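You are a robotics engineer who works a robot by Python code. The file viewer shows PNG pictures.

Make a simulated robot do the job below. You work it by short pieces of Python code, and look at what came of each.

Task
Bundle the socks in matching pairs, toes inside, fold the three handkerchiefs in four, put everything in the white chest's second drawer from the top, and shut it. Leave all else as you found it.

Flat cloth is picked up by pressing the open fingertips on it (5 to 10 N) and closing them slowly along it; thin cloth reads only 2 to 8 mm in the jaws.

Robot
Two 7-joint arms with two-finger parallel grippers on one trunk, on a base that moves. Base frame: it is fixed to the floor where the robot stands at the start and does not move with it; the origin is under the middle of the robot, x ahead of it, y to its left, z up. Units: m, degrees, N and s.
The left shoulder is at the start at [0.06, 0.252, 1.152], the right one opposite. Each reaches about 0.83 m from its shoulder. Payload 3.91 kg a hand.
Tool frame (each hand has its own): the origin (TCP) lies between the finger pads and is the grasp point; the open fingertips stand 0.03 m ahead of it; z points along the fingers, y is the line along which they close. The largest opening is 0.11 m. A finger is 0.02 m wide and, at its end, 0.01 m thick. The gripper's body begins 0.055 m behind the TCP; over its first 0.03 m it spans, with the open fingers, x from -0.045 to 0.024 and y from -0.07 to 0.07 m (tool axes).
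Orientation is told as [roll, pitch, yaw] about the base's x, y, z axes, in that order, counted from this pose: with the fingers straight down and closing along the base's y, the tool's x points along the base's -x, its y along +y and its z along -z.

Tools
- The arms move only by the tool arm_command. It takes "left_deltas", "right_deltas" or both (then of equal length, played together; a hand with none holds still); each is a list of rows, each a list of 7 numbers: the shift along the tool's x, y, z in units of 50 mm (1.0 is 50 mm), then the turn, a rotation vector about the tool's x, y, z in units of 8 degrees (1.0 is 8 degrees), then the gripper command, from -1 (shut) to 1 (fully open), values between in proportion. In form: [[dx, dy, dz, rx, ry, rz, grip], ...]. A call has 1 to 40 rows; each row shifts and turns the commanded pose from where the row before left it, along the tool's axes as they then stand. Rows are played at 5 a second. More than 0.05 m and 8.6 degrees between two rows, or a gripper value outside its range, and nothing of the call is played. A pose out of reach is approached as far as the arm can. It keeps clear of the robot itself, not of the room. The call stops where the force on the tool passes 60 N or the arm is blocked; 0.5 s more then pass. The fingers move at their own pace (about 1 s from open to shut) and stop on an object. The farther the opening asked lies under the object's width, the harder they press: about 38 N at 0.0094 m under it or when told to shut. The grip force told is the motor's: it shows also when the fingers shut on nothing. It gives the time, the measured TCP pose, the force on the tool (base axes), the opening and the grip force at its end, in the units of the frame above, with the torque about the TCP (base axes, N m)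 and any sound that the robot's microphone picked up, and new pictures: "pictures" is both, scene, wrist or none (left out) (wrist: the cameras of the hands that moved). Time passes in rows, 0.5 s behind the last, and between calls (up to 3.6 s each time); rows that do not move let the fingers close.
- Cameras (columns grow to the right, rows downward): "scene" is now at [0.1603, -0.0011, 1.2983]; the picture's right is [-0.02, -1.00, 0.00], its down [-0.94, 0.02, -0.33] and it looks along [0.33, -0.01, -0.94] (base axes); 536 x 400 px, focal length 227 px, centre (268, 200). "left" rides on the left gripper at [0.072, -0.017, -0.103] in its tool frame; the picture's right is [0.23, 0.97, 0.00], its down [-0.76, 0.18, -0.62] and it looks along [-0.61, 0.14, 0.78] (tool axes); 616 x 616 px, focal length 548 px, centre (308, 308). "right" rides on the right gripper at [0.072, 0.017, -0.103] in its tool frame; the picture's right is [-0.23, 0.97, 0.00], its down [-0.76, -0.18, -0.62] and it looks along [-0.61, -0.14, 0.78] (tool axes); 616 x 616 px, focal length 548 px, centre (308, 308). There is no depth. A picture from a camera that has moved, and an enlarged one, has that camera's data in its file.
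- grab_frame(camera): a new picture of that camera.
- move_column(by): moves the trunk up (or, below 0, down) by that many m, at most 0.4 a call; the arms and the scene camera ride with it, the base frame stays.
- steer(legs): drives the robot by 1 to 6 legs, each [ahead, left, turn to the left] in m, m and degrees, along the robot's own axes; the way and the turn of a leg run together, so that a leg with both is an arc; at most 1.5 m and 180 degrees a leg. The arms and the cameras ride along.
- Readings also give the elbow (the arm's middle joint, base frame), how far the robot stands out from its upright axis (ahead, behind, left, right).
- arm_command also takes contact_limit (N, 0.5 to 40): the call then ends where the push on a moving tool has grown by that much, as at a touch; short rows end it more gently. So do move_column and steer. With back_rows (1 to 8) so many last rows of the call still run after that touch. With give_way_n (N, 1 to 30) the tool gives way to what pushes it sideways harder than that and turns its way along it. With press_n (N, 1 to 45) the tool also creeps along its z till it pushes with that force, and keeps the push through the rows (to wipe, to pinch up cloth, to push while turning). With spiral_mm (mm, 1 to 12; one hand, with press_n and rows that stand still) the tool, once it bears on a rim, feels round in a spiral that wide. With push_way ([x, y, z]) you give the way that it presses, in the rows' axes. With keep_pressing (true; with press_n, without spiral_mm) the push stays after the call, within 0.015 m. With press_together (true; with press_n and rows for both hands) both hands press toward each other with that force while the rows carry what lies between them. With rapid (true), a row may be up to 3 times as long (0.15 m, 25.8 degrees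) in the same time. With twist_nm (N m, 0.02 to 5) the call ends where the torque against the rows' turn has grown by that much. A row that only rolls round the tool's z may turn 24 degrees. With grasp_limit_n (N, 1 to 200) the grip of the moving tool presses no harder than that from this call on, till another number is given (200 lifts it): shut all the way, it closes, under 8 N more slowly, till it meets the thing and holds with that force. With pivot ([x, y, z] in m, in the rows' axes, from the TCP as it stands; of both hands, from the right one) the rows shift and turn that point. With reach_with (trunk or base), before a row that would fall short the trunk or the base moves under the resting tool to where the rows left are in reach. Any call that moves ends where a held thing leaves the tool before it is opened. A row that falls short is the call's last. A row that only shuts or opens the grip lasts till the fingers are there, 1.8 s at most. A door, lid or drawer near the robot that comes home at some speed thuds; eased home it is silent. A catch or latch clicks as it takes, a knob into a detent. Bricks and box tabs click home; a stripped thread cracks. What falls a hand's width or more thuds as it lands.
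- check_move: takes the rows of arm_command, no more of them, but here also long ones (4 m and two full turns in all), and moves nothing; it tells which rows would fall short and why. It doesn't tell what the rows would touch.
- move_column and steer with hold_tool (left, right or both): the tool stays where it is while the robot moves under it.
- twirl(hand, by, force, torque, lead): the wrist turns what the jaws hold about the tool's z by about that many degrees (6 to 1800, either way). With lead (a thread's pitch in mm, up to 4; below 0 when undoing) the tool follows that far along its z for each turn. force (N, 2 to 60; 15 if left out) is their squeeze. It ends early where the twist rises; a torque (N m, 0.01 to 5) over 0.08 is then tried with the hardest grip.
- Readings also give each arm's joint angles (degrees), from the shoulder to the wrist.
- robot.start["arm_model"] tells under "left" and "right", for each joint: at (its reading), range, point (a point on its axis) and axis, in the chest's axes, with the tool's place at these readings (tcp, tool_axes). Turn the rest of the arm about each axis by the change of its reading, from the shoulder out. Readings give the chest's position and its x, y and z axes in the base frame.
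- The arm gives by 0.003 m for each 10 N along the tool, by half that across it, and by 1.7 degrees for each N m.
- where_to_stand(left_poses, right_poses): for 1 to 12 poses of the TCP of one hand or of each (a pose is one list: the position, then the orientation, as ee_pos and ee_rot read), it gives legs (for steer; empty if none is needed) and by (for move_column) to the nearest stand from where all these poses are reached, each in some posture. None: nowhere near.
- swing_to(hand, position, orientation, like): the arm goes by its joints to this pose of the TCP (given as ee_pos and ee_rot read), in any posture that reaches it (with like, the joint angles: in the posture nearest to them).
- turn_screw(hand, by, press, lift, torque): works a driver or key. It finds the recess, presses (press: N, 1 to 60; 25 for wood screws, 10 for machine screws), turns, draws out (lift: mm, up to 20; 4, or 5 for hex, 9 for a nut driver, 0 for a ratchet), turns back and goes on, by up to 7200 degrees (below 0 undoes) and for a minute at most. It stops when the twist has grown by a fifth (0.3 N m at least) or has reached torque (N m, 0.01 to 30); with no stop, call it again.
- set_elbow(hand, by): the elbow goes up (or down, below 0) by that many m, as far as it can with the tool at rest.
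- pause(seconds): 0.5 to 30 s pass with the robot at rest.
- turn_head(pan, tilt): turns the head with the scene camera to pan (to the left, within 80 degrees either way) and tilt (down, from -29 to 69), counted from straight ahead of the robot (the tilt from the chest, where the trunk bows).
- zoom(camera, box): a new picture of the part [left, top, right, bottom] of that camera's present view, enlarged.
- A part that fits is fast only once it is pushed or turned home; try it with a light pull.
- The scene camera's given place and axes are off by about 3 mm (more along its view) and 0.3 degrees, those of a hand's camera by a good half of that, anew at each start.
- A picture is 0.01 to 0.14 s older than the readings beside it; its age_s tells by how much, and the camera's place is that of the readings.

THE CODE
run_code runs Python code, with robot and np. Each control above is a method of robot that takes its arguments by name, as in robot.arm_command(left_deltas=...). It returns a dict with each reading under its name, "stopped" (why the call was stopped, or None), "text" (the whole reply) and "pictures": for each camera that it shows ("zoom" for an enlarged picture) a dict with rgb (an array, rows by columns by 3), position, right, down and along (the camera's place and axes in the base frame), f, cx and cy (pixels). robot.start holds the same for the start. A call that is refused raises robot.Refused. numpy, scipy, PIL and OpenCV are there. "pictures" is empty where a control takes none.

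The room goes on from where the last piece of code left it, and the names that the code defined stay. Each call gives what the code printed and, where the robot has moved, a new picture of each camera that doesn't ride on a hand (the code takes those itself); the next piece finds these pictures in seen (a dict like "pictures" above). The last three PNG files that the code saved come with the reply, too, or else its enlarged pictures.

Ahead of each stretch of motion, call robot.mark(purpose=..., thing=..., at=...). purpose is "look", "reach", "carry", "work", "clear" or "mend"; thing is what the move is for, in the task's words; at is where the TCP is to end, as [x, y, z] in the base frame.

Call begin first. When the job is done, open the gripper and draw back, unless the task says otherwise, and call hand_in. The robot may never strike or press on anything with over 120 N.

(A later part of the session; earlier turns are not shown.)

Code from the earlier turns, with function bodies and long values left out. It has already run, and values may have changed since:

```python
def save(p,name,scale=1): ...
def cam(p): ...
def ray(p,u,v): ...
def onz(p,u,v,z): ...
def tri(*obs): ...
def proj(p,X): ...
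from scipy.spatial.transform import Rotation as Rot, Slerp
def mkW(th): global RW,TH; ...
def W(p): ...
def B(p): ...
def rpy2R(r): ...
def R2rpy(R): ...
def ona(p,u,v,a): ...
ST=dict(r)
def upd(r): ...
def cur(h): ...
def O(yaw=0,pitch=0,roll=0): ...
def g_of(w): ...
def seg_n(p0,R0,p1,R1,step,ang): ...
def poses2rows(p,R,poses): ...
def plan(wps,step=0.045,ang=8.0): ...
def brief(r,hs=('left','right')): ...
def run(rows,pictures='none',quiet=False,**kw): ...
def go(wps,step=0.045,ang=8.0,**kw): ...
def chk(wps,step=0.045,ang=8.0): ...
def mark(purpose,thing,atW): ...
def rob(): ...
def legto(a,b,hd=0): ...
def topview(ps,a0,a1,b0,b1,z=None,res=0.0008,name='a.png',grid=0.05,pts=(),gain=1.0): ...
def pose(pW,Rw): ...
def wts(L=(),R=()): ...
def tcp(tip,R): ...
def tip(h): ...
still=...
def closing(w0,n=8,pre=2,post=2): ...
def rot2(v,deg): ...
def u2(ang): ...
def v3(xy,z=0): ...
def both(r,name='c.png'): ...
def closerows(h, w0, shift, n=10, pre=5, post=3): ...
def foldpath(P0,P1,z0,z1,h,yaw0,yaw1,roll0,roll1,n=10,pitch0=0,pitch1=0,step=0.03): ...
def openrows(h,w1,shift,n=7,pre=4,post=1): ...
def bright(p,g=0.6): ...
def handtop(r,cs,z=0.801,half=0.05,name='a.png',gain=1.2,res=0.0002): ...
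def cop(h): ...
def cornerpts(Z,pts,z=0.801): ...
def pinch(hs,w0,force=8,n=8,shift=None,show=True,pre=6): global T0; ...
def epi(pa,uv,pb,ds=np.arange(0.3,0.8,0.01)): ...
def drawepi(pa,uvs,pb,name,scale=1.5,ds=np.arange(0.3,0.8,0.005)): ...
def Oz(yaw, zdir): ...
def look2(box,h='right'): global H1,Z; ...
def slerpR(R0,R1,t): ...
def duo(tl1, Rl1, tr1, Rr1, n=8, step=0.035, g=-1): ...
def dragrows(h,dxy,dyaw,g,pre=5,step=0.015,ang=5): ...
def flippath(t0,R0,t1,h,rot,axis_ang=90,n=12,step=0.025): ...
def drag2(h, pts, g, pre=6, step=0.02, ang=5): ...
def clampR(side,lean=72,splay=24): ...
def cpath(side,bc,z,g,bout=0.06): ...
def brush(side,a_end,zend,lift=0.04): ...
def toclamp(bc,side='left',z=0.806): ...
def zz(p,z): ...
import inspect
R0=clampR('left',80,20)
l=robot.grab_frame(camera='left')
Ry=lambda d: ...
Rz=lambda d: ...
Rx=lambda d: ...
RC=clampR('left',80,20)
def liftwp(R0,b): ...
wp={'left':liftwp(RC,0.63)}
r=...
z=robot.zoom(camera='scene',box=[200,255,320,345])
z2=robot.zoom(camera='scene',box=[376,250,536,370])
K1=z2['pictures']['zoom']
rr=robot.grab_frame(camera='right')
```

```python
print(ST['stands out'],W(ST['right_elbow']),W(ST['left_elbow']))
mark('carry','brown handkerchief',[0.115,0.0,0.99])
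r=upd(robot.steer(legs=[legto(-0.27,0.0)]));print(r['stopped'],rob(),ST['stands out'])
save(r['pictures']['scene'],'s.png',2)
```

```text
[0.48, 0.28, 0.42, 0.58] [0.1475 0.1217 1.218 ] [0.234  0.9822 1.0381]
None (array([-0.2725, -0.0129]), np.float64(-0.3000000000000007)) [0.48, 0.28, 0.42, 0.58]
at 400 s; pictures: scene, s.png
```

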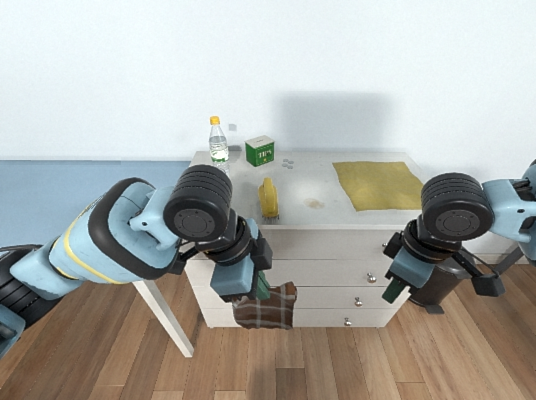

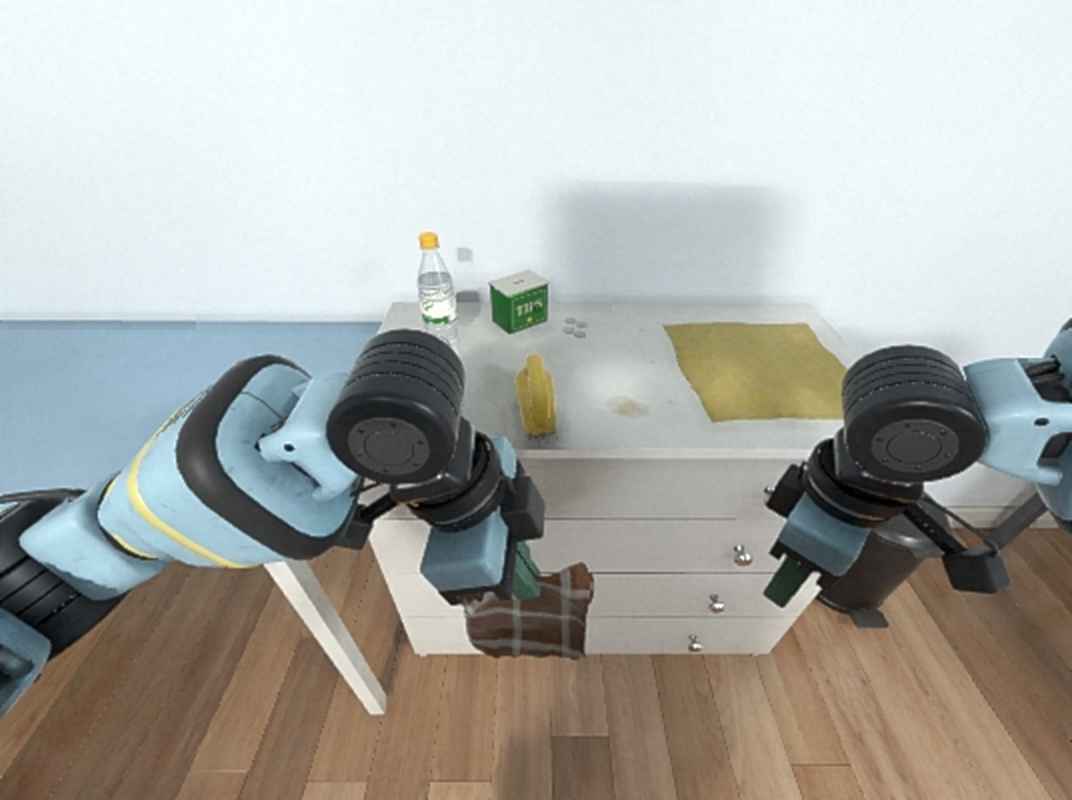

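```python
z2=robot.zoom(camera='scene',box=[310,235,430,335]);K2=z2['pictures']['zoom'];print(K2['rgb'].shape);save(K2,'z2.png',2)
z3=robot.zoom(camera='scene',box=[170,100,440,300]);K3=z3['pictures']['zoom'];save(K3,'z3.png',2)
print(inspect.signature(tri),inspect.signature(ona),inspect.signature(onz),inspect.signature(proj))
```

```text
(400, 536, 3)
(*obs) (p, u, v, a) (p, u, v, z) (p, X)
at 400 s; pictures: z2.png, z3.png
```

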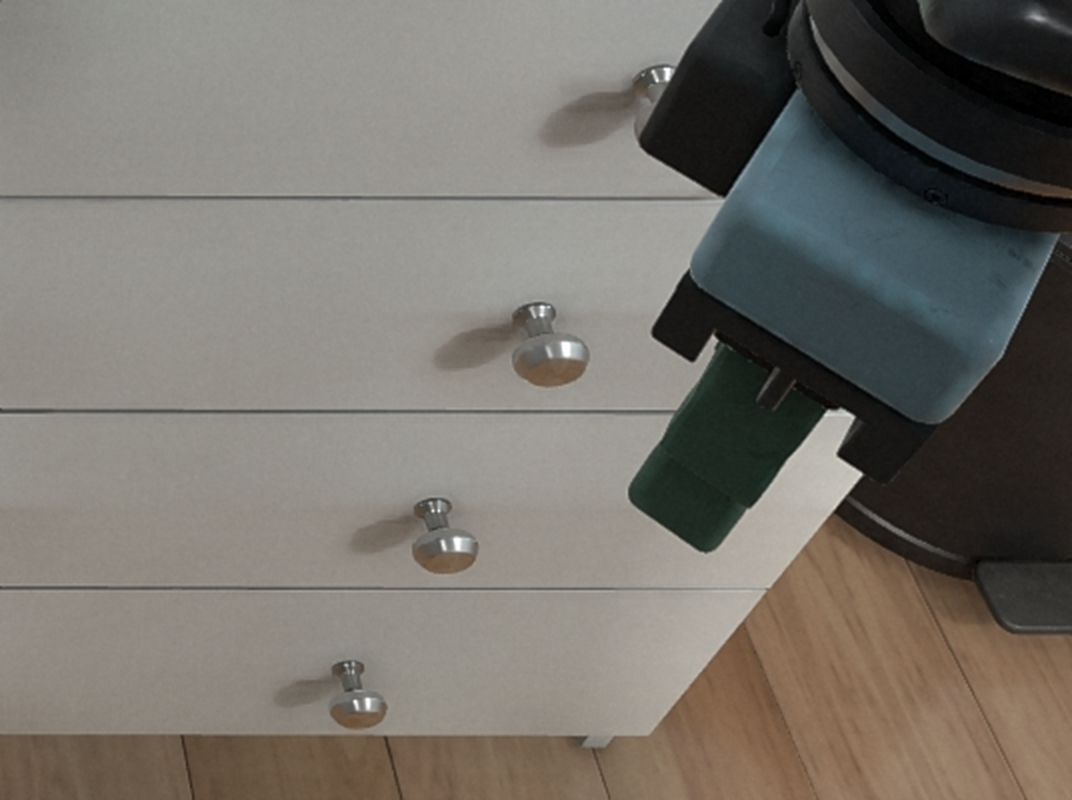

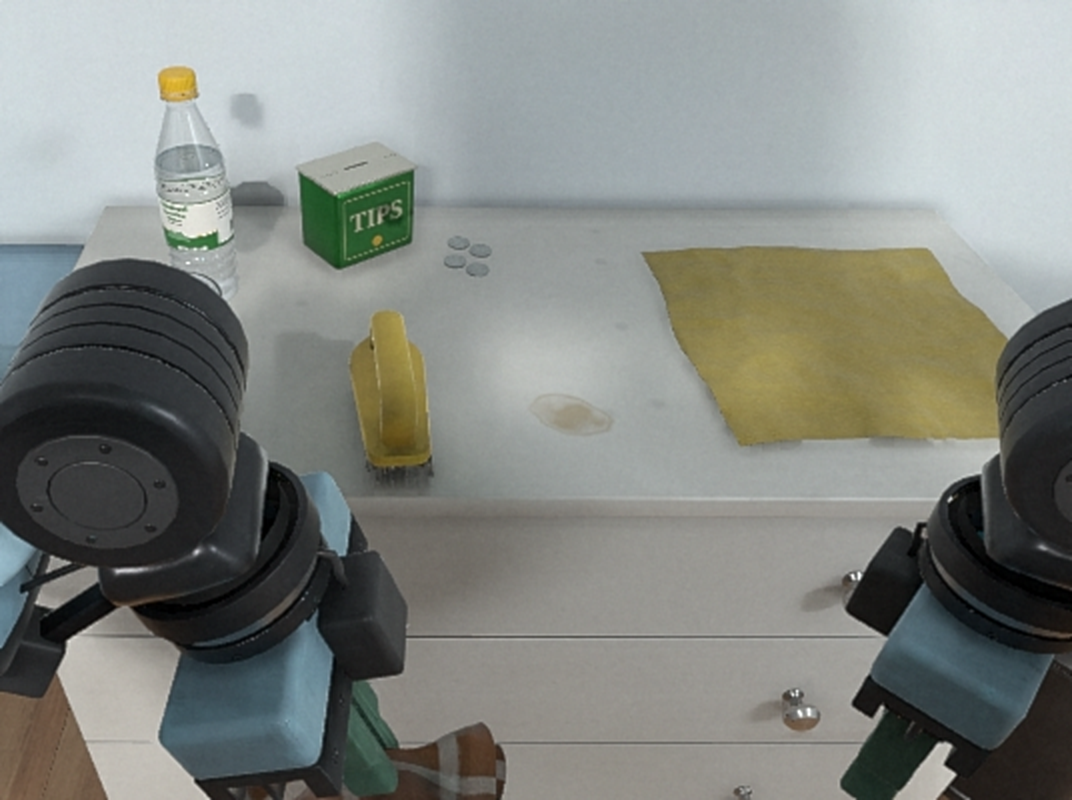

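```python
print(tri((K1,872/2,755/2),(K2,358/2,709/2)),tri((K1,845/2,714/2),(K2,348/2,668/2)))
for a in (0.385,0.39,0.395):
    print(a,'base',ona(K2,534/2,314/2,a),'gaps',ona(K2,500/2,197/2,a),ona(K2,500/2,410/2,a), 'k3',ona(K2,433/2,508/2,a),'k4',ona(K2,348/2,668/2,a))
for a in (0.36,0.365,0.37): print(a,ona(K2,551/2,358/2,a),ona(K2,512/2,358/2,a),ona(K2,590/2,358/2,a))
print(W(K2['position']))
```

```text
(array([ 0.4737, -0.2756,  0.1679]), [0.0006, 0.0006]) (array([ 0.4956, -0.2688,  0.1688]), [0.0012, 0.0012])
0.385 base [ 0.385  -0.3918  0.5843] gaps [ 0.385  -0.3506  0.6759] [ 0.385  -0.3997  0.4984] k3 [ 0.385  -0.3917  0.3985] k4 [ 0.385  -0.3905  0.2005]
0.39 base [ 0.39   -0.3959  0.5763] gaps [ 0.39   -0.3543  0.6688] [ 0.39   -0.4039  0.4895] k3 [ 0.39   -0.3957  0.3884] k4 [ 0.39   -0.3945  0.1883]
0.395 base [ 0.395  -0.4     0.5682] gaps [ 0.395  -0.3579  0.6617] [ 0.395  -0.408   0.4805] k3 [ 0.395  -0.3998  0.3784] k4 [ 0.395  -0.3986  0.1761]
0.36 [ 0.36   -0.3897  0.5886] [ 0.36   -0.3719  0.5887] [ 0.36   -0.4074  0.5885]
0.365 [ 0.365  -0.3939  0.5801] [ 0.365  -0.376   0.5802] [ 0.365  -0.4119  0.58  ]
0.37 [ 0.37   -0.3982  0.5716] [ 0.37   -0.38    0.5717] [ 0.37   -0.4163  0.5716]
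[-0.0836 -0.0111  1.3403]
at 400 s; pictures: none, as the robot has not moved
```

```python
print(W(K1['position']))
for n,(u,v) in dict(k1=(601,266),k2=(401,446),k3=(244,591),k4=(116,707),k4r=(845,714)).items():
    print(n,ona(K1,u/2,v/2,0.39),ona(K1,u/2,v/2,0.45))
print(ona(K1,500/2,356/2,0.39),ona(K1,500/2,520/2,0.39),ona(K1,500/2,652/2,0.39),ona(K1,500/2,755/2,0.39))
print(ona(K2,300/2,588/2,0.39),ona(K2,300/2,735/2,0.39),onz(K2,595/2,745/2,0))
print(onz(K3,600/2,498/2,0.867),onz(K1,800/2,143/2,0.867))
```

```text
[0.0711 0.6284 1.3403]
k1 [0.39   0.0908 0.7539] [ 0.45   -0.0103  0.6436]
k2 [0.39   0.0922 0.5841] [ 0.45   -0.0087  0.4419]
k3 [0.39   0.0914 0.3967] [ 0.45   -0.0096  0.2191]
k4 [0.39   0.0921 0.1952] [ 0.45   -0.0088 -0.0202]
k4r [ 0.39   -0.3822  0.189 ] [ 0.45   -0.5723 -0.0276]
[0.39   0.0919 0.6759] [ 0.39   -0.0004  0.4967] [ 0.39   -0.1014  0.3008] [ 0.39   -0.2058  0.098 ]
[ 0.39   -0.3434  0.2949] [ 0.39   -0.3859  0.088 ] [ 0.5757 -0.4668  0.    ]
[ 0.4013 -0.0513  0.867 ] [0.3319 0.198  0.867 ]
at 400 s; pictures: none, as the robot has not moved
```

```python
KN=np.array([0.375,-0.405,0.568])
Rk=O(0,-55,0);print(Rk)
Rlay=Rx(-40)@Rz(90)@Ry(90)@RC
print(Rlay)
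r=robot.where_to_stand(left_poses=[pose(tcp([0.30,0.12,0.51],Rlay),Rlay),pose(tcp([0.30,0.0,0.62],Rz(90)@Ry(90)@RC),Rz(90)@Ry(90)@RC)],right_poses=[pose(KN-0.018*Rk[:,2],Rk),pose(KN-0.018*Rk[:,2]-[0.3,0,0],Rk)])
print(r['text'])
```

```text
[[-0.5736  0.      0.8192]
 [ 0.      1.      0.    ]
 [-0.8192  0.     -0.5736]]
[[-0.9397  0.0594  0.3368]
 [-0.2198  0.6495 -0.7279]
 [-0.262  -0.758  -0.5973]]
legs: []
by: -0.2
at 400 s; pictures: scene
```

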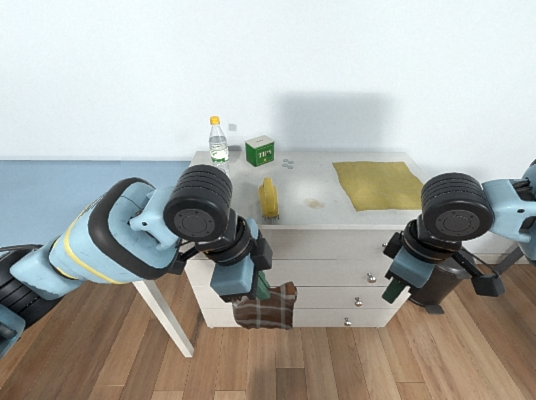

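```python
mark('reach','second drawer',cur('right')[0]-[0,0,0.22])
r=upd(robot.move_column(by=-0.22));brief(r,['left','right']);print(ST['stands out'],W(ST['chest position']),ST['chest axes'])
Rh=Rz(60)@Ry(90)@RC
pre=KN-0.10*Rk[:,2]
wp={'right':[(pre,Rk,g_of(0.075))],'left':[(tcp([0.20,0.15,0.84],Rh),Rh,-1)]}
chk(wp,step=0.035)
wp2={'right':[(pre,Rk,g_of(0.075)),(KN-0.018*Rk[:,2],Rk,0),(KN-0.018*Rk[:,2]-[0.3,0,0],Rk,0)]}
chk(wp2)
```

```text
t=402.9 stopped=None
  left: W[ 0.1198 -0.0008  0.7693] rpy[  1.1 -20.  -94.2] F[0.3, 0.1, 0.3] w=0.0027 gf=38.3 q=[98.4, 19.5, -57.4, 126.6, 75.1, -103.0, 0.4] elb[0.11 0.33 0.79]
  right: W[ 0.1436 -0.2627  0.7315] rpy[ 0.1 -0.2 44.8] F[0.3, -0.5, 0.0] w=0.0404 gf=0.1 q=[105.3, 59.4, -66.1, 131.8, 83.1, -99.9, 24.2] elb[ 0.01 -0.54  0.87]
[0.48, 0.32, 0.41, 0.59] [-0.1877 -0.0106  0.9501] [[0.7435, 0.2214, -0.631], [-0.2854, 0.9584, 0.0], [0.6048, 0.1801, 0.7758]]
every row is in reach
every row is in reach
at 403 s; pictures: scene
```

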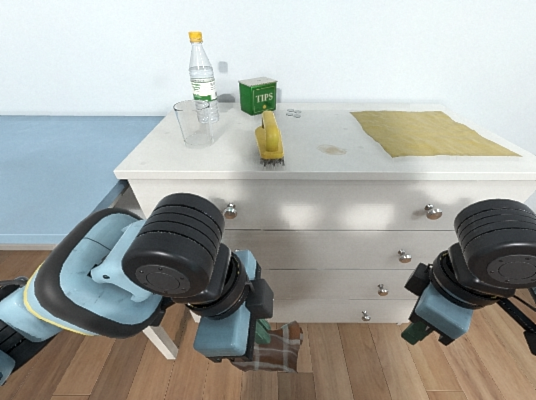

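```python
z2=robot.zoom(camera='scene',box=[360,225,450,292]);K4=z2['pictures']['zoom'];save(K4,'z2.png',1.5);print(W(K4['position']))
mark('reach','second drawer',KN-0.018*Rk[:,2])
r=go(wp,step=0.035,pictures='both')
P=r['pictures']['right'];save(P,'r.png',1.5)
print(proj(P,B(KN)))
```

```text
[-0.0118 -0.0112  1.1072]
t=405.7 stopped=None
  right: W[ 0.2932 -0.4042  0.6227] rpy[  0.3 -54.6  -0.3] F[0.3, -0.1, -0.3] w=0.0753 gf=0.1 q=[70.5, 72.7, -60.4, 114.1, 8.2, -40.1, 75.3] elb[-0.1  -0.57  0.84]
  left: W[0.1949 0.1597 0.8669] rpy[-10.1 -19.5 -29.9] F[0.3, 0.1, 0.3] w=0.0027 gf=38.3 q=[109.7, 45.7, -45.4, 125.8, 89.7, -101.4, 42.6] elb[0.07 0.46 0.88]
  left joints allow a turn about the tool's z of: [210.0, -130.0]
  right joints allow a turn about the tool's z of: [220.0, -290.0]
[310.281  133.6111]
at 407 s; pictures: scene, z2.png, r.png
```

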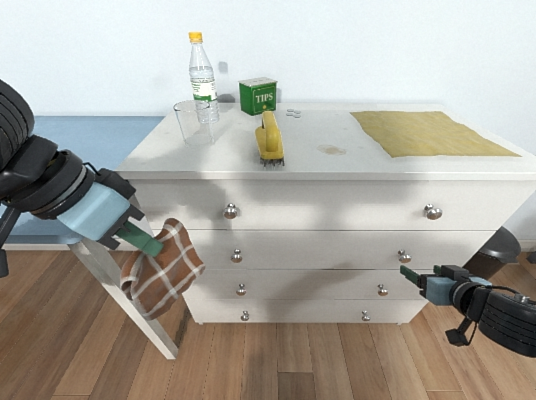

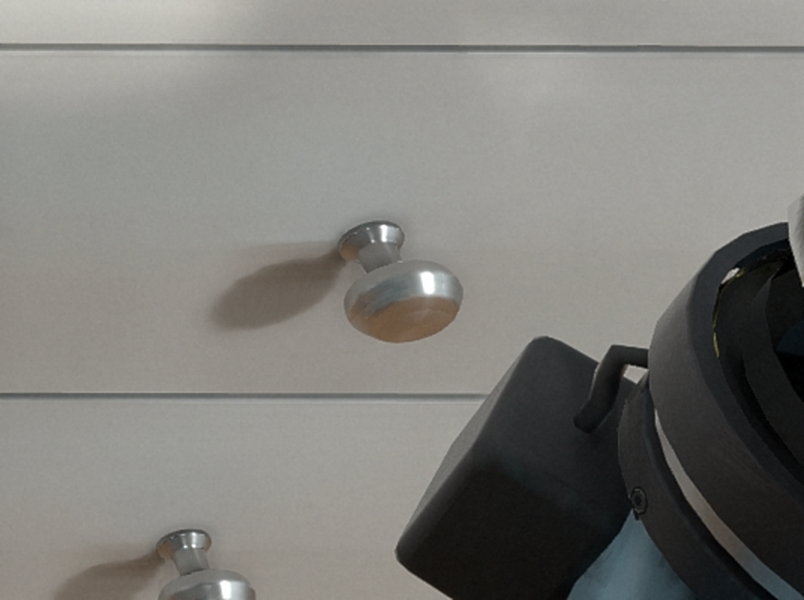

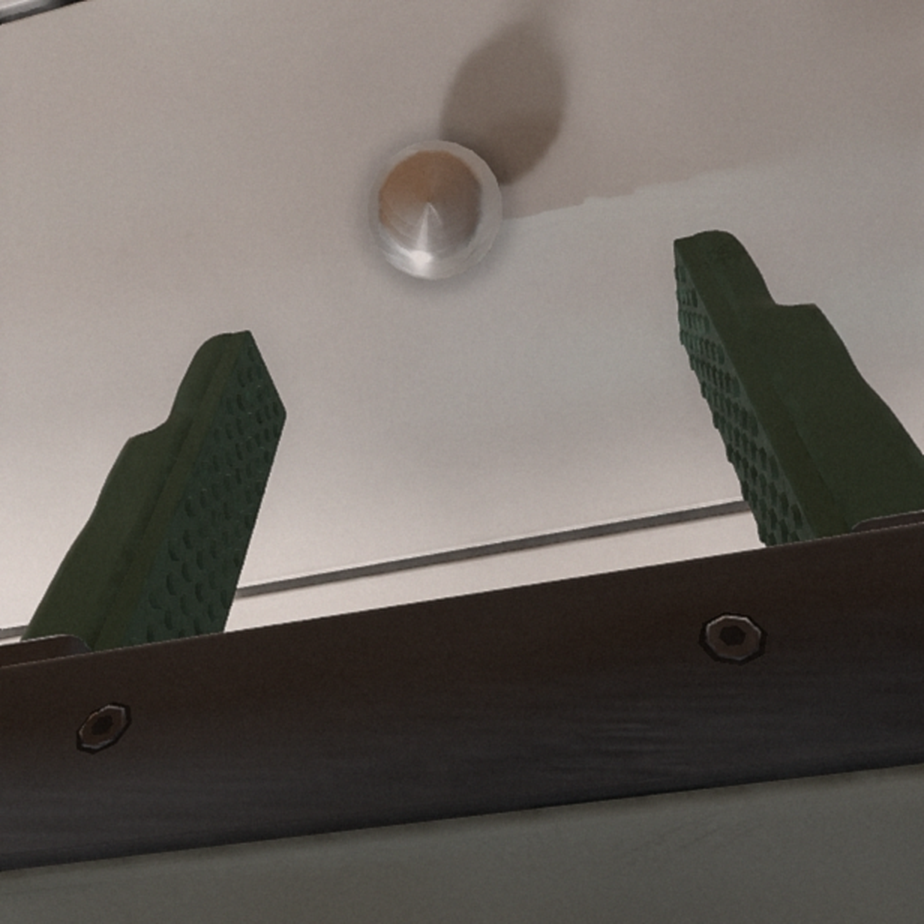

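```python
X,e=tri((P,436/1.5,210/1.5),(K4,403/1.5,298/1.5));print(W(X),e)
X,e=tri((K2,551/2,358/2),(K4,403/1.5,298/1.5));print(W(X),e)
for a in (0.37,0.375,0.38): print(ona(P,436/1.5,210/1.5,a),np.linalg.norm(ona(P,367/1.5,210/1.5,a)-ona(P,503/1.5,210/1.5,a)))
print(ona(K4,372/1.5,243/1.5,0.395),ona(K4,400/1.5,47/1.5,0.395),ona(K4,400/1.5,395/1.5,0.395))
print(ona(P,240/1.5,592/1.5,0.398),ona(P,740/1.5,507/1.5,0.398),ona(P,30/1.5,8/1.5,0.398))
```

```text
[ 0.3775 -0.409   0.5648] [0.0051, 0.0051]
[ 0.371  -0.3989  0.5701] [0.0001, 0.0001]
[ 0.37   -0.4121  0.57  ] 0.03379751504240231
[ 0.375  -0.4127  0.5687] 0.03463120209491305
[ 0.38   -0.4133  0.5673] 0.03546488914742376
[ 0.395  -0.4013  0.5665] [ 0.395  -0.374   0.6605] [ 0.395  -0.4443  0.4794]
[ 0.398  -0.4947  0.659 ] [ 0.398  -0.3489  0.6591] [ 0.398  -0.5218  0.4789]
at 407 s; pictures: none, as the robot has not moved
```

```python
KN=np.array([0.374,-0.4115,0.569])
gp=KN-0.018*Rk[:,2]
mark('reach','second drawer',gp)
r=go({'right':[(gp-0.025*Rk[:,2],Rk,g_of(0.065),0.03),(gp,Rk,g_of(0.055),0.013)]})
if not r['stopped'] and np.linalg.norm(ST['right_ft_force'])<4:
    r=run({'right_deltas':still(-1,1)},pictures='wrist');save(r['pictures']['right'],'r.png',1)
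    if 0.025<ST['right_width']<0.04:
        mark('work','second drawer',gp-[0.30,0,0])
        p=cur('right')[0]
        r=go({'right':[(p-[0.01,0,0],Rk,-1,0.005),(p-[0.16,0,0],Rk,-1,0.015)]},give_way_n=10,pictures='scene')
        print(r['text'])
```

```text
t=408.5 stopped=None
  right: W[ 0.3601 -0.4112  0.5792] rpy[  0.3 -55.   -0.2] F[-0.1, -0.2, -0.2] w=0.0554 gf=0.0 q=[76.7, 61.3, -64.2, 95.2, 10.3, -32.8, 69.2] elb[-0.05 -0.54  0.8 ]
  right joints allow a turn about the tool's z of: [230.0, -300.0]
t=409.4 stopped=None
  right: W[ 0.3601 -0.4128  0.5802] rpy[  0.1 -55.   -0.2] F[3.0, -2.2, -0.2] w=0.034 gf=37.9 q=[76.7, 61.5, -64.0, 95.3, 10.3, -32.9, 69.2] elb[-0.05 -0.54  0.8 ]
  left_mean force: [0.51, 0.11, 0.4]
  right_mean force: [1.65, -1.18, 0.03]
  right joints allow a turn about the tool's z of: [230.0, -300.0]
t=412.2 stopped=None
  right: W[ 0.1995 -0.4111  0.5808] rpy[ -0.  -55.8  -0.1] F[1.3, 3.2, 2.3] w=0.034 gf=38.0 q=[47.8, 80.0, -54.9, 122.3, -19.2, -40.8, 98.8] elb[-0.14 -0.59  0.86]
  right joints allow a turn about the tool's z of: [210.0, -280.0]
clock: 412.2
left_ee_pos: [0.1401, 0.2091, 0.8668]
left_ee_rot: [-10.0, -19.6, -13.4]
left_ft_force: [0.4, 0.1, 0.4]
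left_torque: [0.02, 0.05, -0.05]
left_width: 0.0027
left_gripper_force: 37.4
left_joint angles: [109.7, 45.7, -45.4, 125.9, 89.7, -101.5, 42.4]
left_elbow: [-0.067, 0.464, 0.8748]
right_ee_pos: [0.3098, -0.3359, 0.5808]
right_ee_rot: [0.0, -55.8, 16.7]
right_ft_force: [1.3, 3.2, 2.3]
right_torque: [0.04, -0.33, -0.4]
right_width: 0.034
right_gripper_force: 38.0
right_joint angles: [47.8, 80.0, -54.9, 122.3, -19.2, -40.8, 98.8]
right_elbow: [0.0311, -0.6032, 0.859]
right joints allow a turn about the tool's z of: [210.0, -280.0]
trunk travel left (down, up): [-0.197, 0.317]
robot x, y, heading: [-0.2572, -0.0909, 16.5]
stands out: [0.51, 0.32, 0.55, 0.65]
chest position: [-0.1769, -0.0643, 0.9504]
chest axes: [[0.7436, 0.2213, -0.631], [-0.2855, 0.9584, -0.0003], [0.6047, 0.1803, 0.7758]]
head pan, tilt: [0.0, 40.0]
at 412 s; pictures: scene, r.png
```

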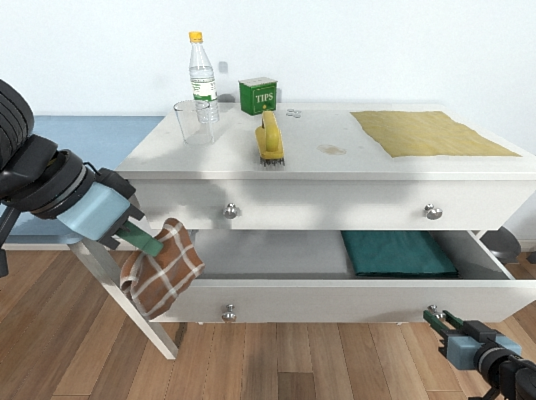

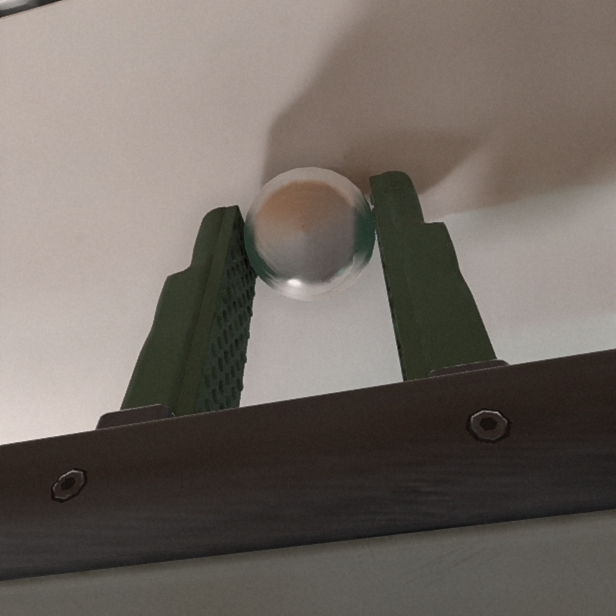

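```python
p,R=cur('right')
r=go({'right':[(p-[0.10,0,0],R,-1,0.015)]},give_way_n=10)
if not r['stopped'] and np.linalg.norm(ST['right_ft_force'])<12:
    p,R=cur('right')
    r=go({'right':[(p-[0.045,0,0],R,-1,0.005)]},contact_limit=12,pictures='scene')
print(ST['right_ft_force'])
S=robot.grab_frame(camera='scene')['pictures']['scene'];save(S,'s.png',2)
```

```text
t=414.0 stopped=None
  right: W[ 0.0992 -0.4102  0.5812] rpy[  0.2 -56.   -0.1] F[-0.1, 4.9, 1.3] w=0.034 gf=37.6 q=[34.1, 90.2, -60.3, 132.6, -42.2, -50.7, 119.7] elb[-0.16 -0.6   0.91]
  right joints allow a turn about the tool's z of: [50.0, -290.0]
t=416.2 stopped=None
  right: W[ 0.0554 -0.4098  0.581 ] rpy[  0.3 -55.8  -0.1] F[2.4, 6.1, -0.3] w=0.034 gf=38.5 q=[29.3, 93.1, -64.9, 135.5, -51.4, -56.4, 126.0] elb[-0.16 -0.6   0.93]
  right joints allow a turn about the tool's z of: [40.0, -300.0]
[2.4, 6.1, -0.3]
at 416 s; pictures: scene, s.png
```

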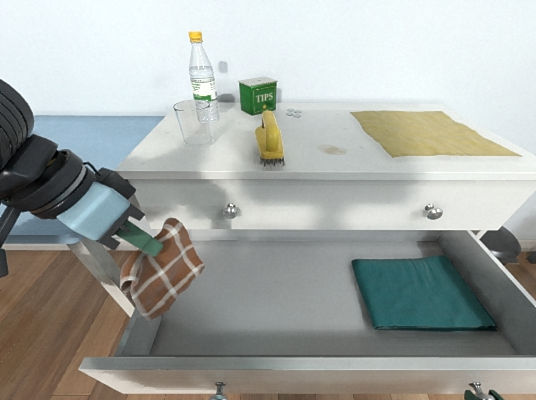

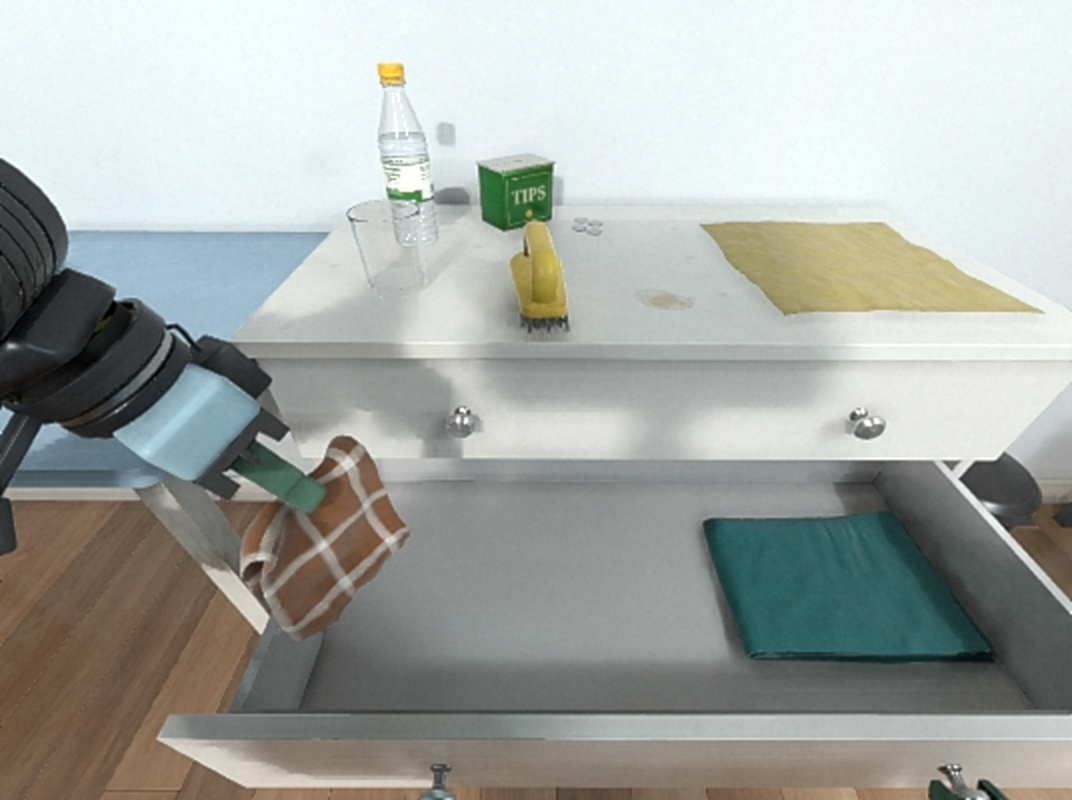

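```python
for z in (0.49,0.50,0.51,0.52,0.53):
    print(z,W(onz(S,459,277,z)),W(onz(S,496,330,z)),'| floor R',W(onz(S,875/2,485/2,z)),W(onz(S,1030/2,710/2,z)),'L',W(onz(S,300/2,710/2,z)),W(onz(S,322/2,635/2,z)))
for z in (0.62,0.64,0.659): print(z,W(onz(S,940/2,462/2,z)),W(onz(S,1072/2,605/2,z)),W(onz(S,245/2,710/2,z)),W(onz(S,500/2,714/2,z)),W(onz(S,500/2,740/2,z)),W(onz(S,160/2,739/2,z)))
zz=robot.zoom(camera='scene',box=[60,215,300,394]);save(zz['pictures']['zoom'],'z1.png',2)
_=topview(S,0.05,0.55,-0.65,0.35,z=0.505,res=0.001,name='a.png',gain=1.3)
```

```text
0.49 [ 0.3608 -0.5877  0.49  ] [ 0.2132 -0.5852  0.49  ] | floor R [ 0.4929 -0.5989  0.49  ] [ 0.1593 -0.5878  0.49  ] L [0.1617 0.2636 0.49  ] [0.2459 0.2681 0.49  ]
0.5 [ 0.3547 -0.5784  0.5   ] [ 0.2095 -0.5759  0.5   ] | floor R [ 0.4847 -0.5894  0.5   ] [ 0.1565 -0.5785  0.5   ] L [0.1589 0.2592 0.5   ] [0.2417 0.2636 0.5   ]
0.51 [ 0.3487 -0.569   0.51  ] [ 0.2059 -0.5666  0.51  ] | floor R [ 0.4765 -0.5799  0.51  ] [ 0.1537 -0.5692  0.51  ] L [0.1561 0.2547 0.51  ] [0.2375 0.2591 0.51  ]
0.52 [ 0.3427 -0.5597  0.52  ] [ 0.2023 -0.5573  0.52  ] | floor R [ 0.4684 -0.5704  0.52  ] [ 0.151  -0.5598  0.52  ] L [0.1533 0.2503 0.52  ] [0.2334 0.2545 0.52  ]
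0.53 [ 0.3366 -0.5503  0.53  ] [ 0.1986 -0.5479  0.53  ] | floor R [ 0.4602 -0.5608  0.53  ] [ 0.1482 -0.5505  0.53  ] L [0.1505 0.2458 0.53  ] [0.2292 0.25   0.53  ]
0.62 [ 0.4283 -0.5926  0.62  ] [ 0.2206 -0.5937  0.62  ] [0.1254 0.2564 0.62  ] [0.1216 0.0215 0.62  ] [0.102  0.0204 0.62  ] [0.1036 0.3208 0.62  ]
0.64 [ 0.4102 -0.5687  0.64  ] [ 0.2111 -0.5698  0.64  ] [0.1198 0.2454 0.64  ] [0.1161 0.0202 0.64  ] [0.0973 0.0191 0.64  ] [0.0989 0.3072 0.64  ]
0.659 [ 0.3931 -0.546   0.659 ] [ 0.2021 -0.5471  0.659 ] [0.1144 0.235  0.659 ] [0.1109 0.0189 0.659 ] [0.0929 0.0179 0.659 ] [0.0944 0.2942 0.659 ]
at 416 s; pictures: z1.png, a.png
```

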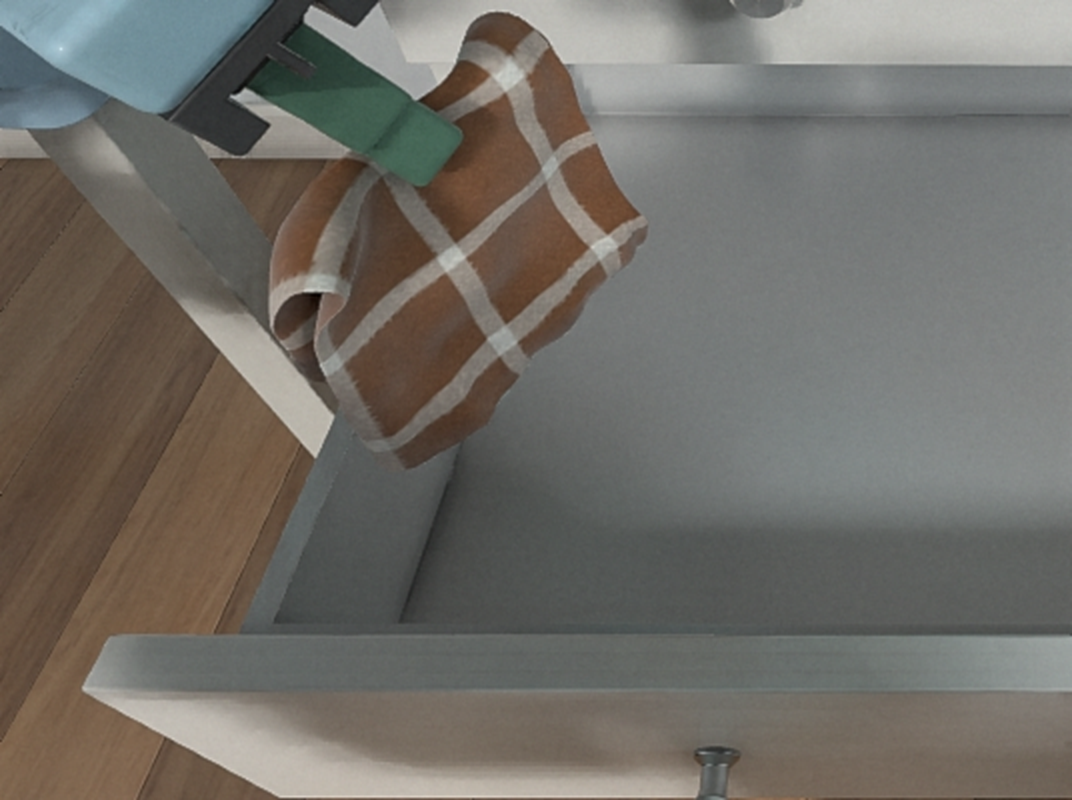

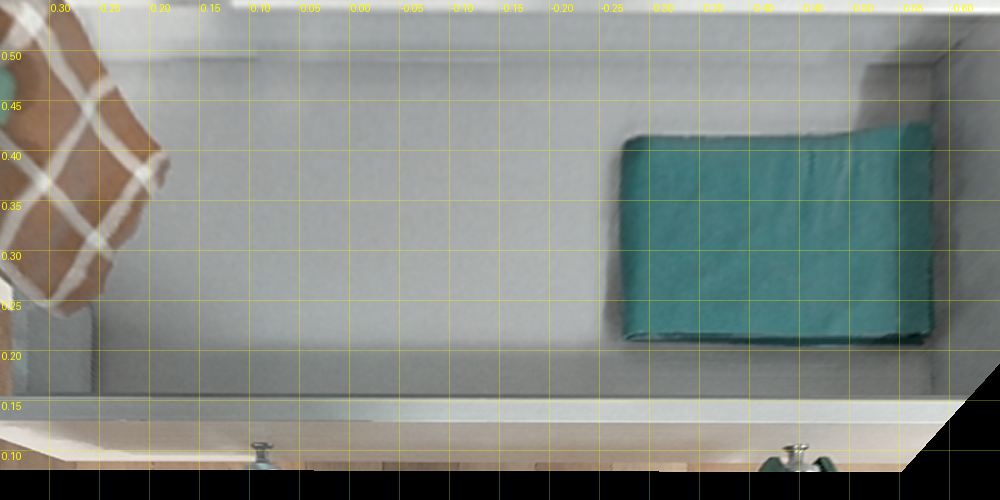

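```python
def gpts(h,p,R,w=0.003):
    s=-1 if h=='left' else 1
    d={}
    d['fing']=[(x,y,z) for x in(-.01,.01) for y in(-w/2-.01,w/2+.01) for z in(.03,)]+[(x,y,-0.04) for x in(-.012,.012) for y in(-w/2-.02,w/2+.02)]
    d['body']=[(x,y,z) for x in(-.045,.024) for y in(-.07,.07) for z in(-.055,-.085)]
    d['cam']=[(x,y+s*.017,z) for x in(.05,.105) for y in(-.03,.03) for z in(-.08,-.13)]
    d['wrist']=[(.055*np.cos(t),.055*np.sin(t),z) for t in np.arange(0,6.28,.5) for z in(-.13,-.24)]
    return {k:p+np.array(v)@R.T for k,v in d.items()}
def show(h,p,R,w=0.003):
    for k,v in gpts(h,p,R,w).items(): print('  ',k,v.min(0).round(3),v.max(0).round(3))
RH=Rz(90)@Ry(90)@RC
def laywp(a,be,RH=RH,s=1,zf=0.505,lean=45):
    # be: where the fingertips end
    L=[(-0.115,0.135,22),(-0.095,0.10,30),(-0.065,0.068,36),(-0.03,0.042,42),(0,0.028,lean)]
    return [(tcp([a,be+s*db,zf+dz],Rx(-s*l)@RH),Rx(-s*l)@RH,-1,0.02 if i else 0.04) for i,(db,dz,l) in enumerate(L)]
Ra=Rx(-10)@RH
pre=[(tcp([0.275,-0.02,0.78],Ra),Ra,-1,0.04)]
wl=pre+laywp(0.31,-0.012)
for w in wl: print(w[0]);show('left',w[0],w[1])
chk({'left':wl})
```

```text
[ 0.2649 -0.01    0.8064]
   fing [ 0.239 -0.031  0.773] [0.285 0.024 0.853]
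   body [ 0.21  -0.059  0.824] [0.293 0.087 0.92 ]
   cam [ 0.12  -0.034  0.837] [0.192 0.042 0.92 ]
   wrist [ 0.132 -0.018  0.896] [0.273 0.121 1.044]
[ 0.2999 -0.1118  0.6638]
   fing [ 0.274 -0.138  0.631] [ 0.32  -0.072  0.71 ]
   body [ 0.245 -0.147  0.663] [ 0.328 -0.003  0.782]
   cam [ 0.155 -0.125  0.687] [ 0.227 -0.041  0.775]
   wrist [ 0.167 -0.093  0.733] [0.308 0.056 0.887]
[ 0.2999 -0.0886  0.6264]
   fing [ 0.274 -0.118  0.595] [ 0.32  -0.045  0.672]
   body [ 0.245 -0.113  0.614] [0.328 0.025 0.745]
   cam [ 0.155 -0.094  0.644] [ 0.227 -0.007  0.734]
   wrist [ 0.167 -0.052  0.681] [0.308 0.101 0.835]
[ 0.2999 -0.0565  0.5924]
   fing [ 0.274 -0.087  0.562] [ 0.32  -0.012  0.637]
   body [ 0.245 -0.073  0.572] [0.328 0.06  0.71 ]
   cam [ 0.155 -0.056  0.606] [0.227 0.032 0.696]
   wrist [ 0.167 -0.008  0.635] [0.308 0.147 0.789]
[ 0.2999 -0.0196  0.5641]
   fing [ 0.274 -0.051  0.535] [0.32  0.027 0.607]
   body [ 0.245 -0.027  0.535] [0.328 0.098 0.679]
   cam [ 0.155 -0.013  0.573] [0.227 0.074 0.662]
   wrist [0.167 0.041 0.595] [0.308 0.196 0.746]
[0.2999 0.0113 0.5489]
   fing [ 0.274 -0.021  0.521] [0.32  0.058 0.591]
   body [0.245 0.008 0.516] [0.328 0.129 0.662]
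   cam [0.155 0.021 0.556] [0.227 0.108 0.644]
   wrist [0.167 0.078 0.573] [0.308 0.232 0.723]
every row is in reach
at 416 s; pictures: scene
```

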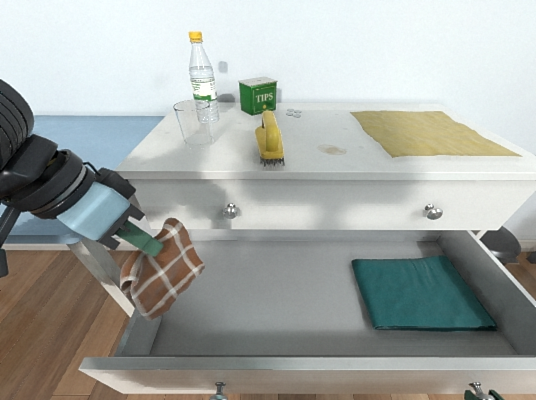

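```python
def laywp(a,be,RH=RH,s=1,zf=0.505,lean=40):
    L=[(-0.11,0.135,20),(-0.092,0.10,27),(-0.065,0.068,33),(-0.03,0.042,38),(0,0.028,lean)]
    return [(tcp([a,be+s*db,zf+dz],Rx(-s*l)@RH),Rx(-s*l)@RH,-1,0.02 if i else 0.04) for i,(db,dz,l) in enumerate(L)]
wl=pre+laywp(0.31,-0.012)
mark('carry','brown handkerchief',wl[-1][0])
r=go({'left':wl[:2]},pictures='both')
PL=r['pictures']['left'];save(PL,'l.png',1)
zz=robot.zoom(camera='scene',box=[200,205,420,369]);Z=zz['pictures']['zoom'];save(Z,'z1.png',2)
```

```text
t=418.7 stopped=None
  left: W[ 0.3007 -0.1082  0.6645] rpy[-31.1 -18.8   7. ] F[0.3, 0.0, 0.4] w=0.0027 gf=38.1 q=[95.6, 8.2, -68.0, 89.4, 45.8, -69.1, 73.1] elb[0.11 0.26 0.76]
  left joints allow a turn about the tool's z of: [310.0, -130.0]
at 420 s; pictures: scene, l.png, z1.png
```

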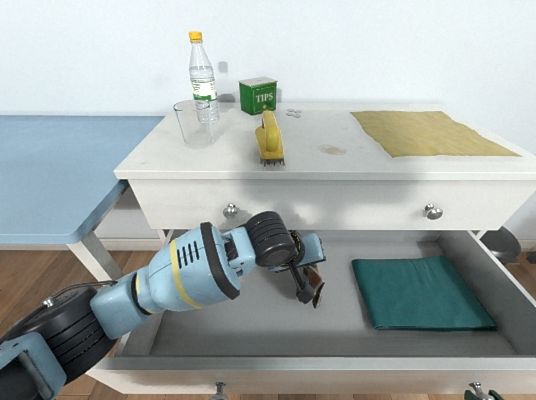

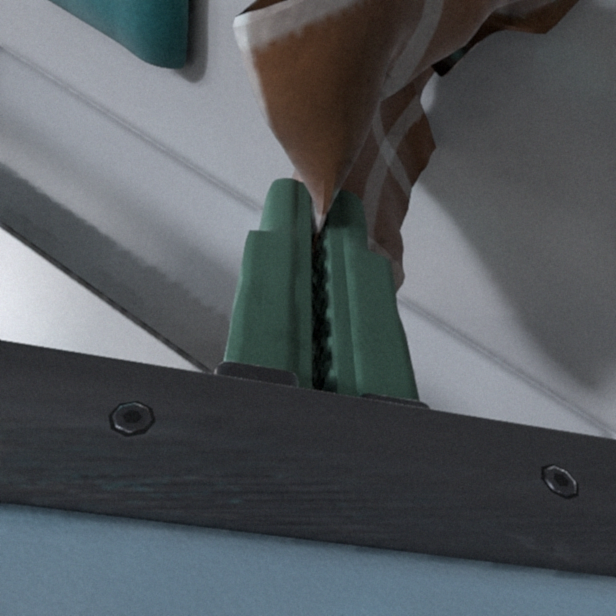

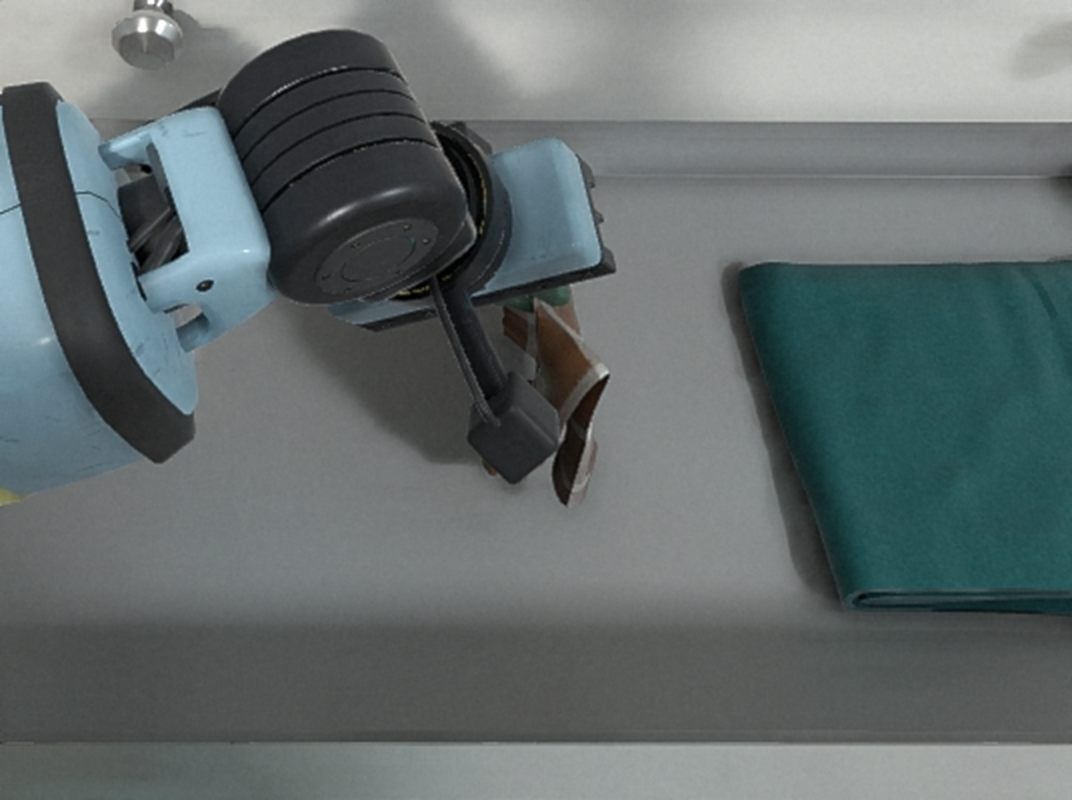

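```python
for z in (0.49,0.50,0.51,0.52): print(z,W(onz(PL,10,53,z)),W(onz(PL,240,198,z)),W(onz(PL,600,424,z)),W(onz(Z,680/2,177/2,z)))
print(tri((PL,150,62),(Z,750/2,268/2)),W(tri((PL,150,62),(Z,750/2,268/2))[0]))
print(W(tri((PL,236,18),(Z,608/2,375/2))[0]),tri((PL,236,18),(Z,608/2,375/2))[1])
print(W(tri((PL,440,73),(Z,490/2,474/2))[0]),tri((PL,440,73),(Z,490/2,474/2))[1])
print(W(ST['left_elbow']),tip('left'))
print(robot.start['arm_model']['left'])
```

```text
0.49 [ 0.5182 -0.4926  0.49  ] [ 0.5182 -0.247   0.49  ] [0.5174 0.0553 0.49  ] [ 0.4994 -0.2615  0.49  ]
0.5 [ 0.5049 -0.4756  0.5   ] [ 0.505  -0.2401  0.5   ] [0.5042 0.0497 0.5   ] [ 0.4911 -0.2574  0.5   ]
0.51 [ 0.4917 -0.4586  0.51  ] [ 0.4917 -0.2333  0.51  ] [0.491 0.044 0.51 ] [ 0.4829 -0.2533  0.51  ]
0.52 [ 0.4784 -0.4417  0.52  ] [ 0.4785 -0.2265  0.52  ] [0.4778 0.0384 0.52  ] [ 0.4746 -0.2493  0.52  ]
(array([ 0.4319, -0.1391,  0.5591]), [0.0006, 0.0006]) [ 0.3733 -0.258   0.5591]
[ 0.2481 -0.1327  0.6619] [0.0016, 0.0016]
[ 0.0806 -0.0387  0.9161] [0.0004, 0.0004]
[0.113  0.2606 0.763 ] [ 0.3109 -0.1226  0.6402]
{'at': [71.53, 32.2, -84.94, 129.73, 49.2, -98.03, 92.83], 'range': [[-66.0, 170.0], [-23.0, 147.0], [-147.0, 147.0], [2.0, 144.0], [-164.0, 164.0], [-115.0, 115.0], [-172.0, 172.0]], 'point': [[0.02, 0.182, 0.0], [0.02, 0.252, 0.0], [0.1001, 0.3052, -0.0268], [0.3031, 0.404, -0.0918], [0.3215, 0.303, -0.0891], [0.2997, 0.0964, -0.0669], [0.3234, 0.0963, -0.1165]], 'axis': [[0.0, -1.0, 0.0], [0.3168, 0.0, 0.9485], [-0.8026, -0.5328, 0.2681], [-0.2711, -0.0746, -0.9597], [0.1043, 0.9888, -0.1064], [-0.9015, 0.0489, -0.43], [-0.4304, 0.0013, 0.9026]], 'slides': [False, False, False, False, False, False, False], 'tcp': [0.3815, 0.0961, -0.2384], 'tool_axes': [[-0.9026, -0.0006, -0.4304],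 [0.0, 1.0, -0.0014], [0.4304, -0.0013, -0.9026]]}
at 420 s; pictures: none, as the robot has not moved
```

```python
mark('carry','brown handkerchief',wl[-1][0])
r=upd(robot.set_elbow(hand='left',by=0.09));brief(r,['left'])
zf=0.513
L=[(-0.10,0.115,25),(-0.07,0.08,31),(-0.035,0.05,36)]
w1=[(tcp([0.31,-0.005+db,zf+dz],Rx(-l)@RH),Rx(-l)@RH,-1,0.015) for db,dz,l in L]
chk({'left':w1+[(tcp([0.31,0.0,zf+0.025],Rx(-40)@RH),Rx(-40)@RH,-1,0.015)]})
if W(ST['left_elbow'])[2]>0.82:
    r=go({'left':w1},pictures='both')
    PL=r['pictures']['left'];save(PL,'l.png',1)
    zz=robot.zoom(camera='scene',box=[170,205,390,369]);Z=zz['pictures']['zoom'];save(Z,'z1.png',2)
```

```text
t=421.3 stopped=None
  left: W[ 0.3007 -0.1082  0.6642] rpy[-31.5 -18.8   7.2] F[0.2, 0.2, 0.4] w=0.0027 gf=38.1 q=[114.8, 11.6, -92.6, 89.6, 58.1, -52.2, 87.9] elb[0.15 0.28 0.85]
every row is in reach
t=424.8 stopped=None
  left: W[ 0.2992 -0.0206  0.5836] rpy[-47.6 -16.1  12.2] F[0.3, 0.1, 0.6] w=0.0025 gf=37.6 q=[102.9, 28.5, -94.6, 92.8, 56.0, -25.6, 80.5] elb[0.1  0.37 0.8 ]
  left joints allow a turn about the tool's z of: [360.0, -150.0]
at 425 s; pictures: scene, l.png, z1.png
```

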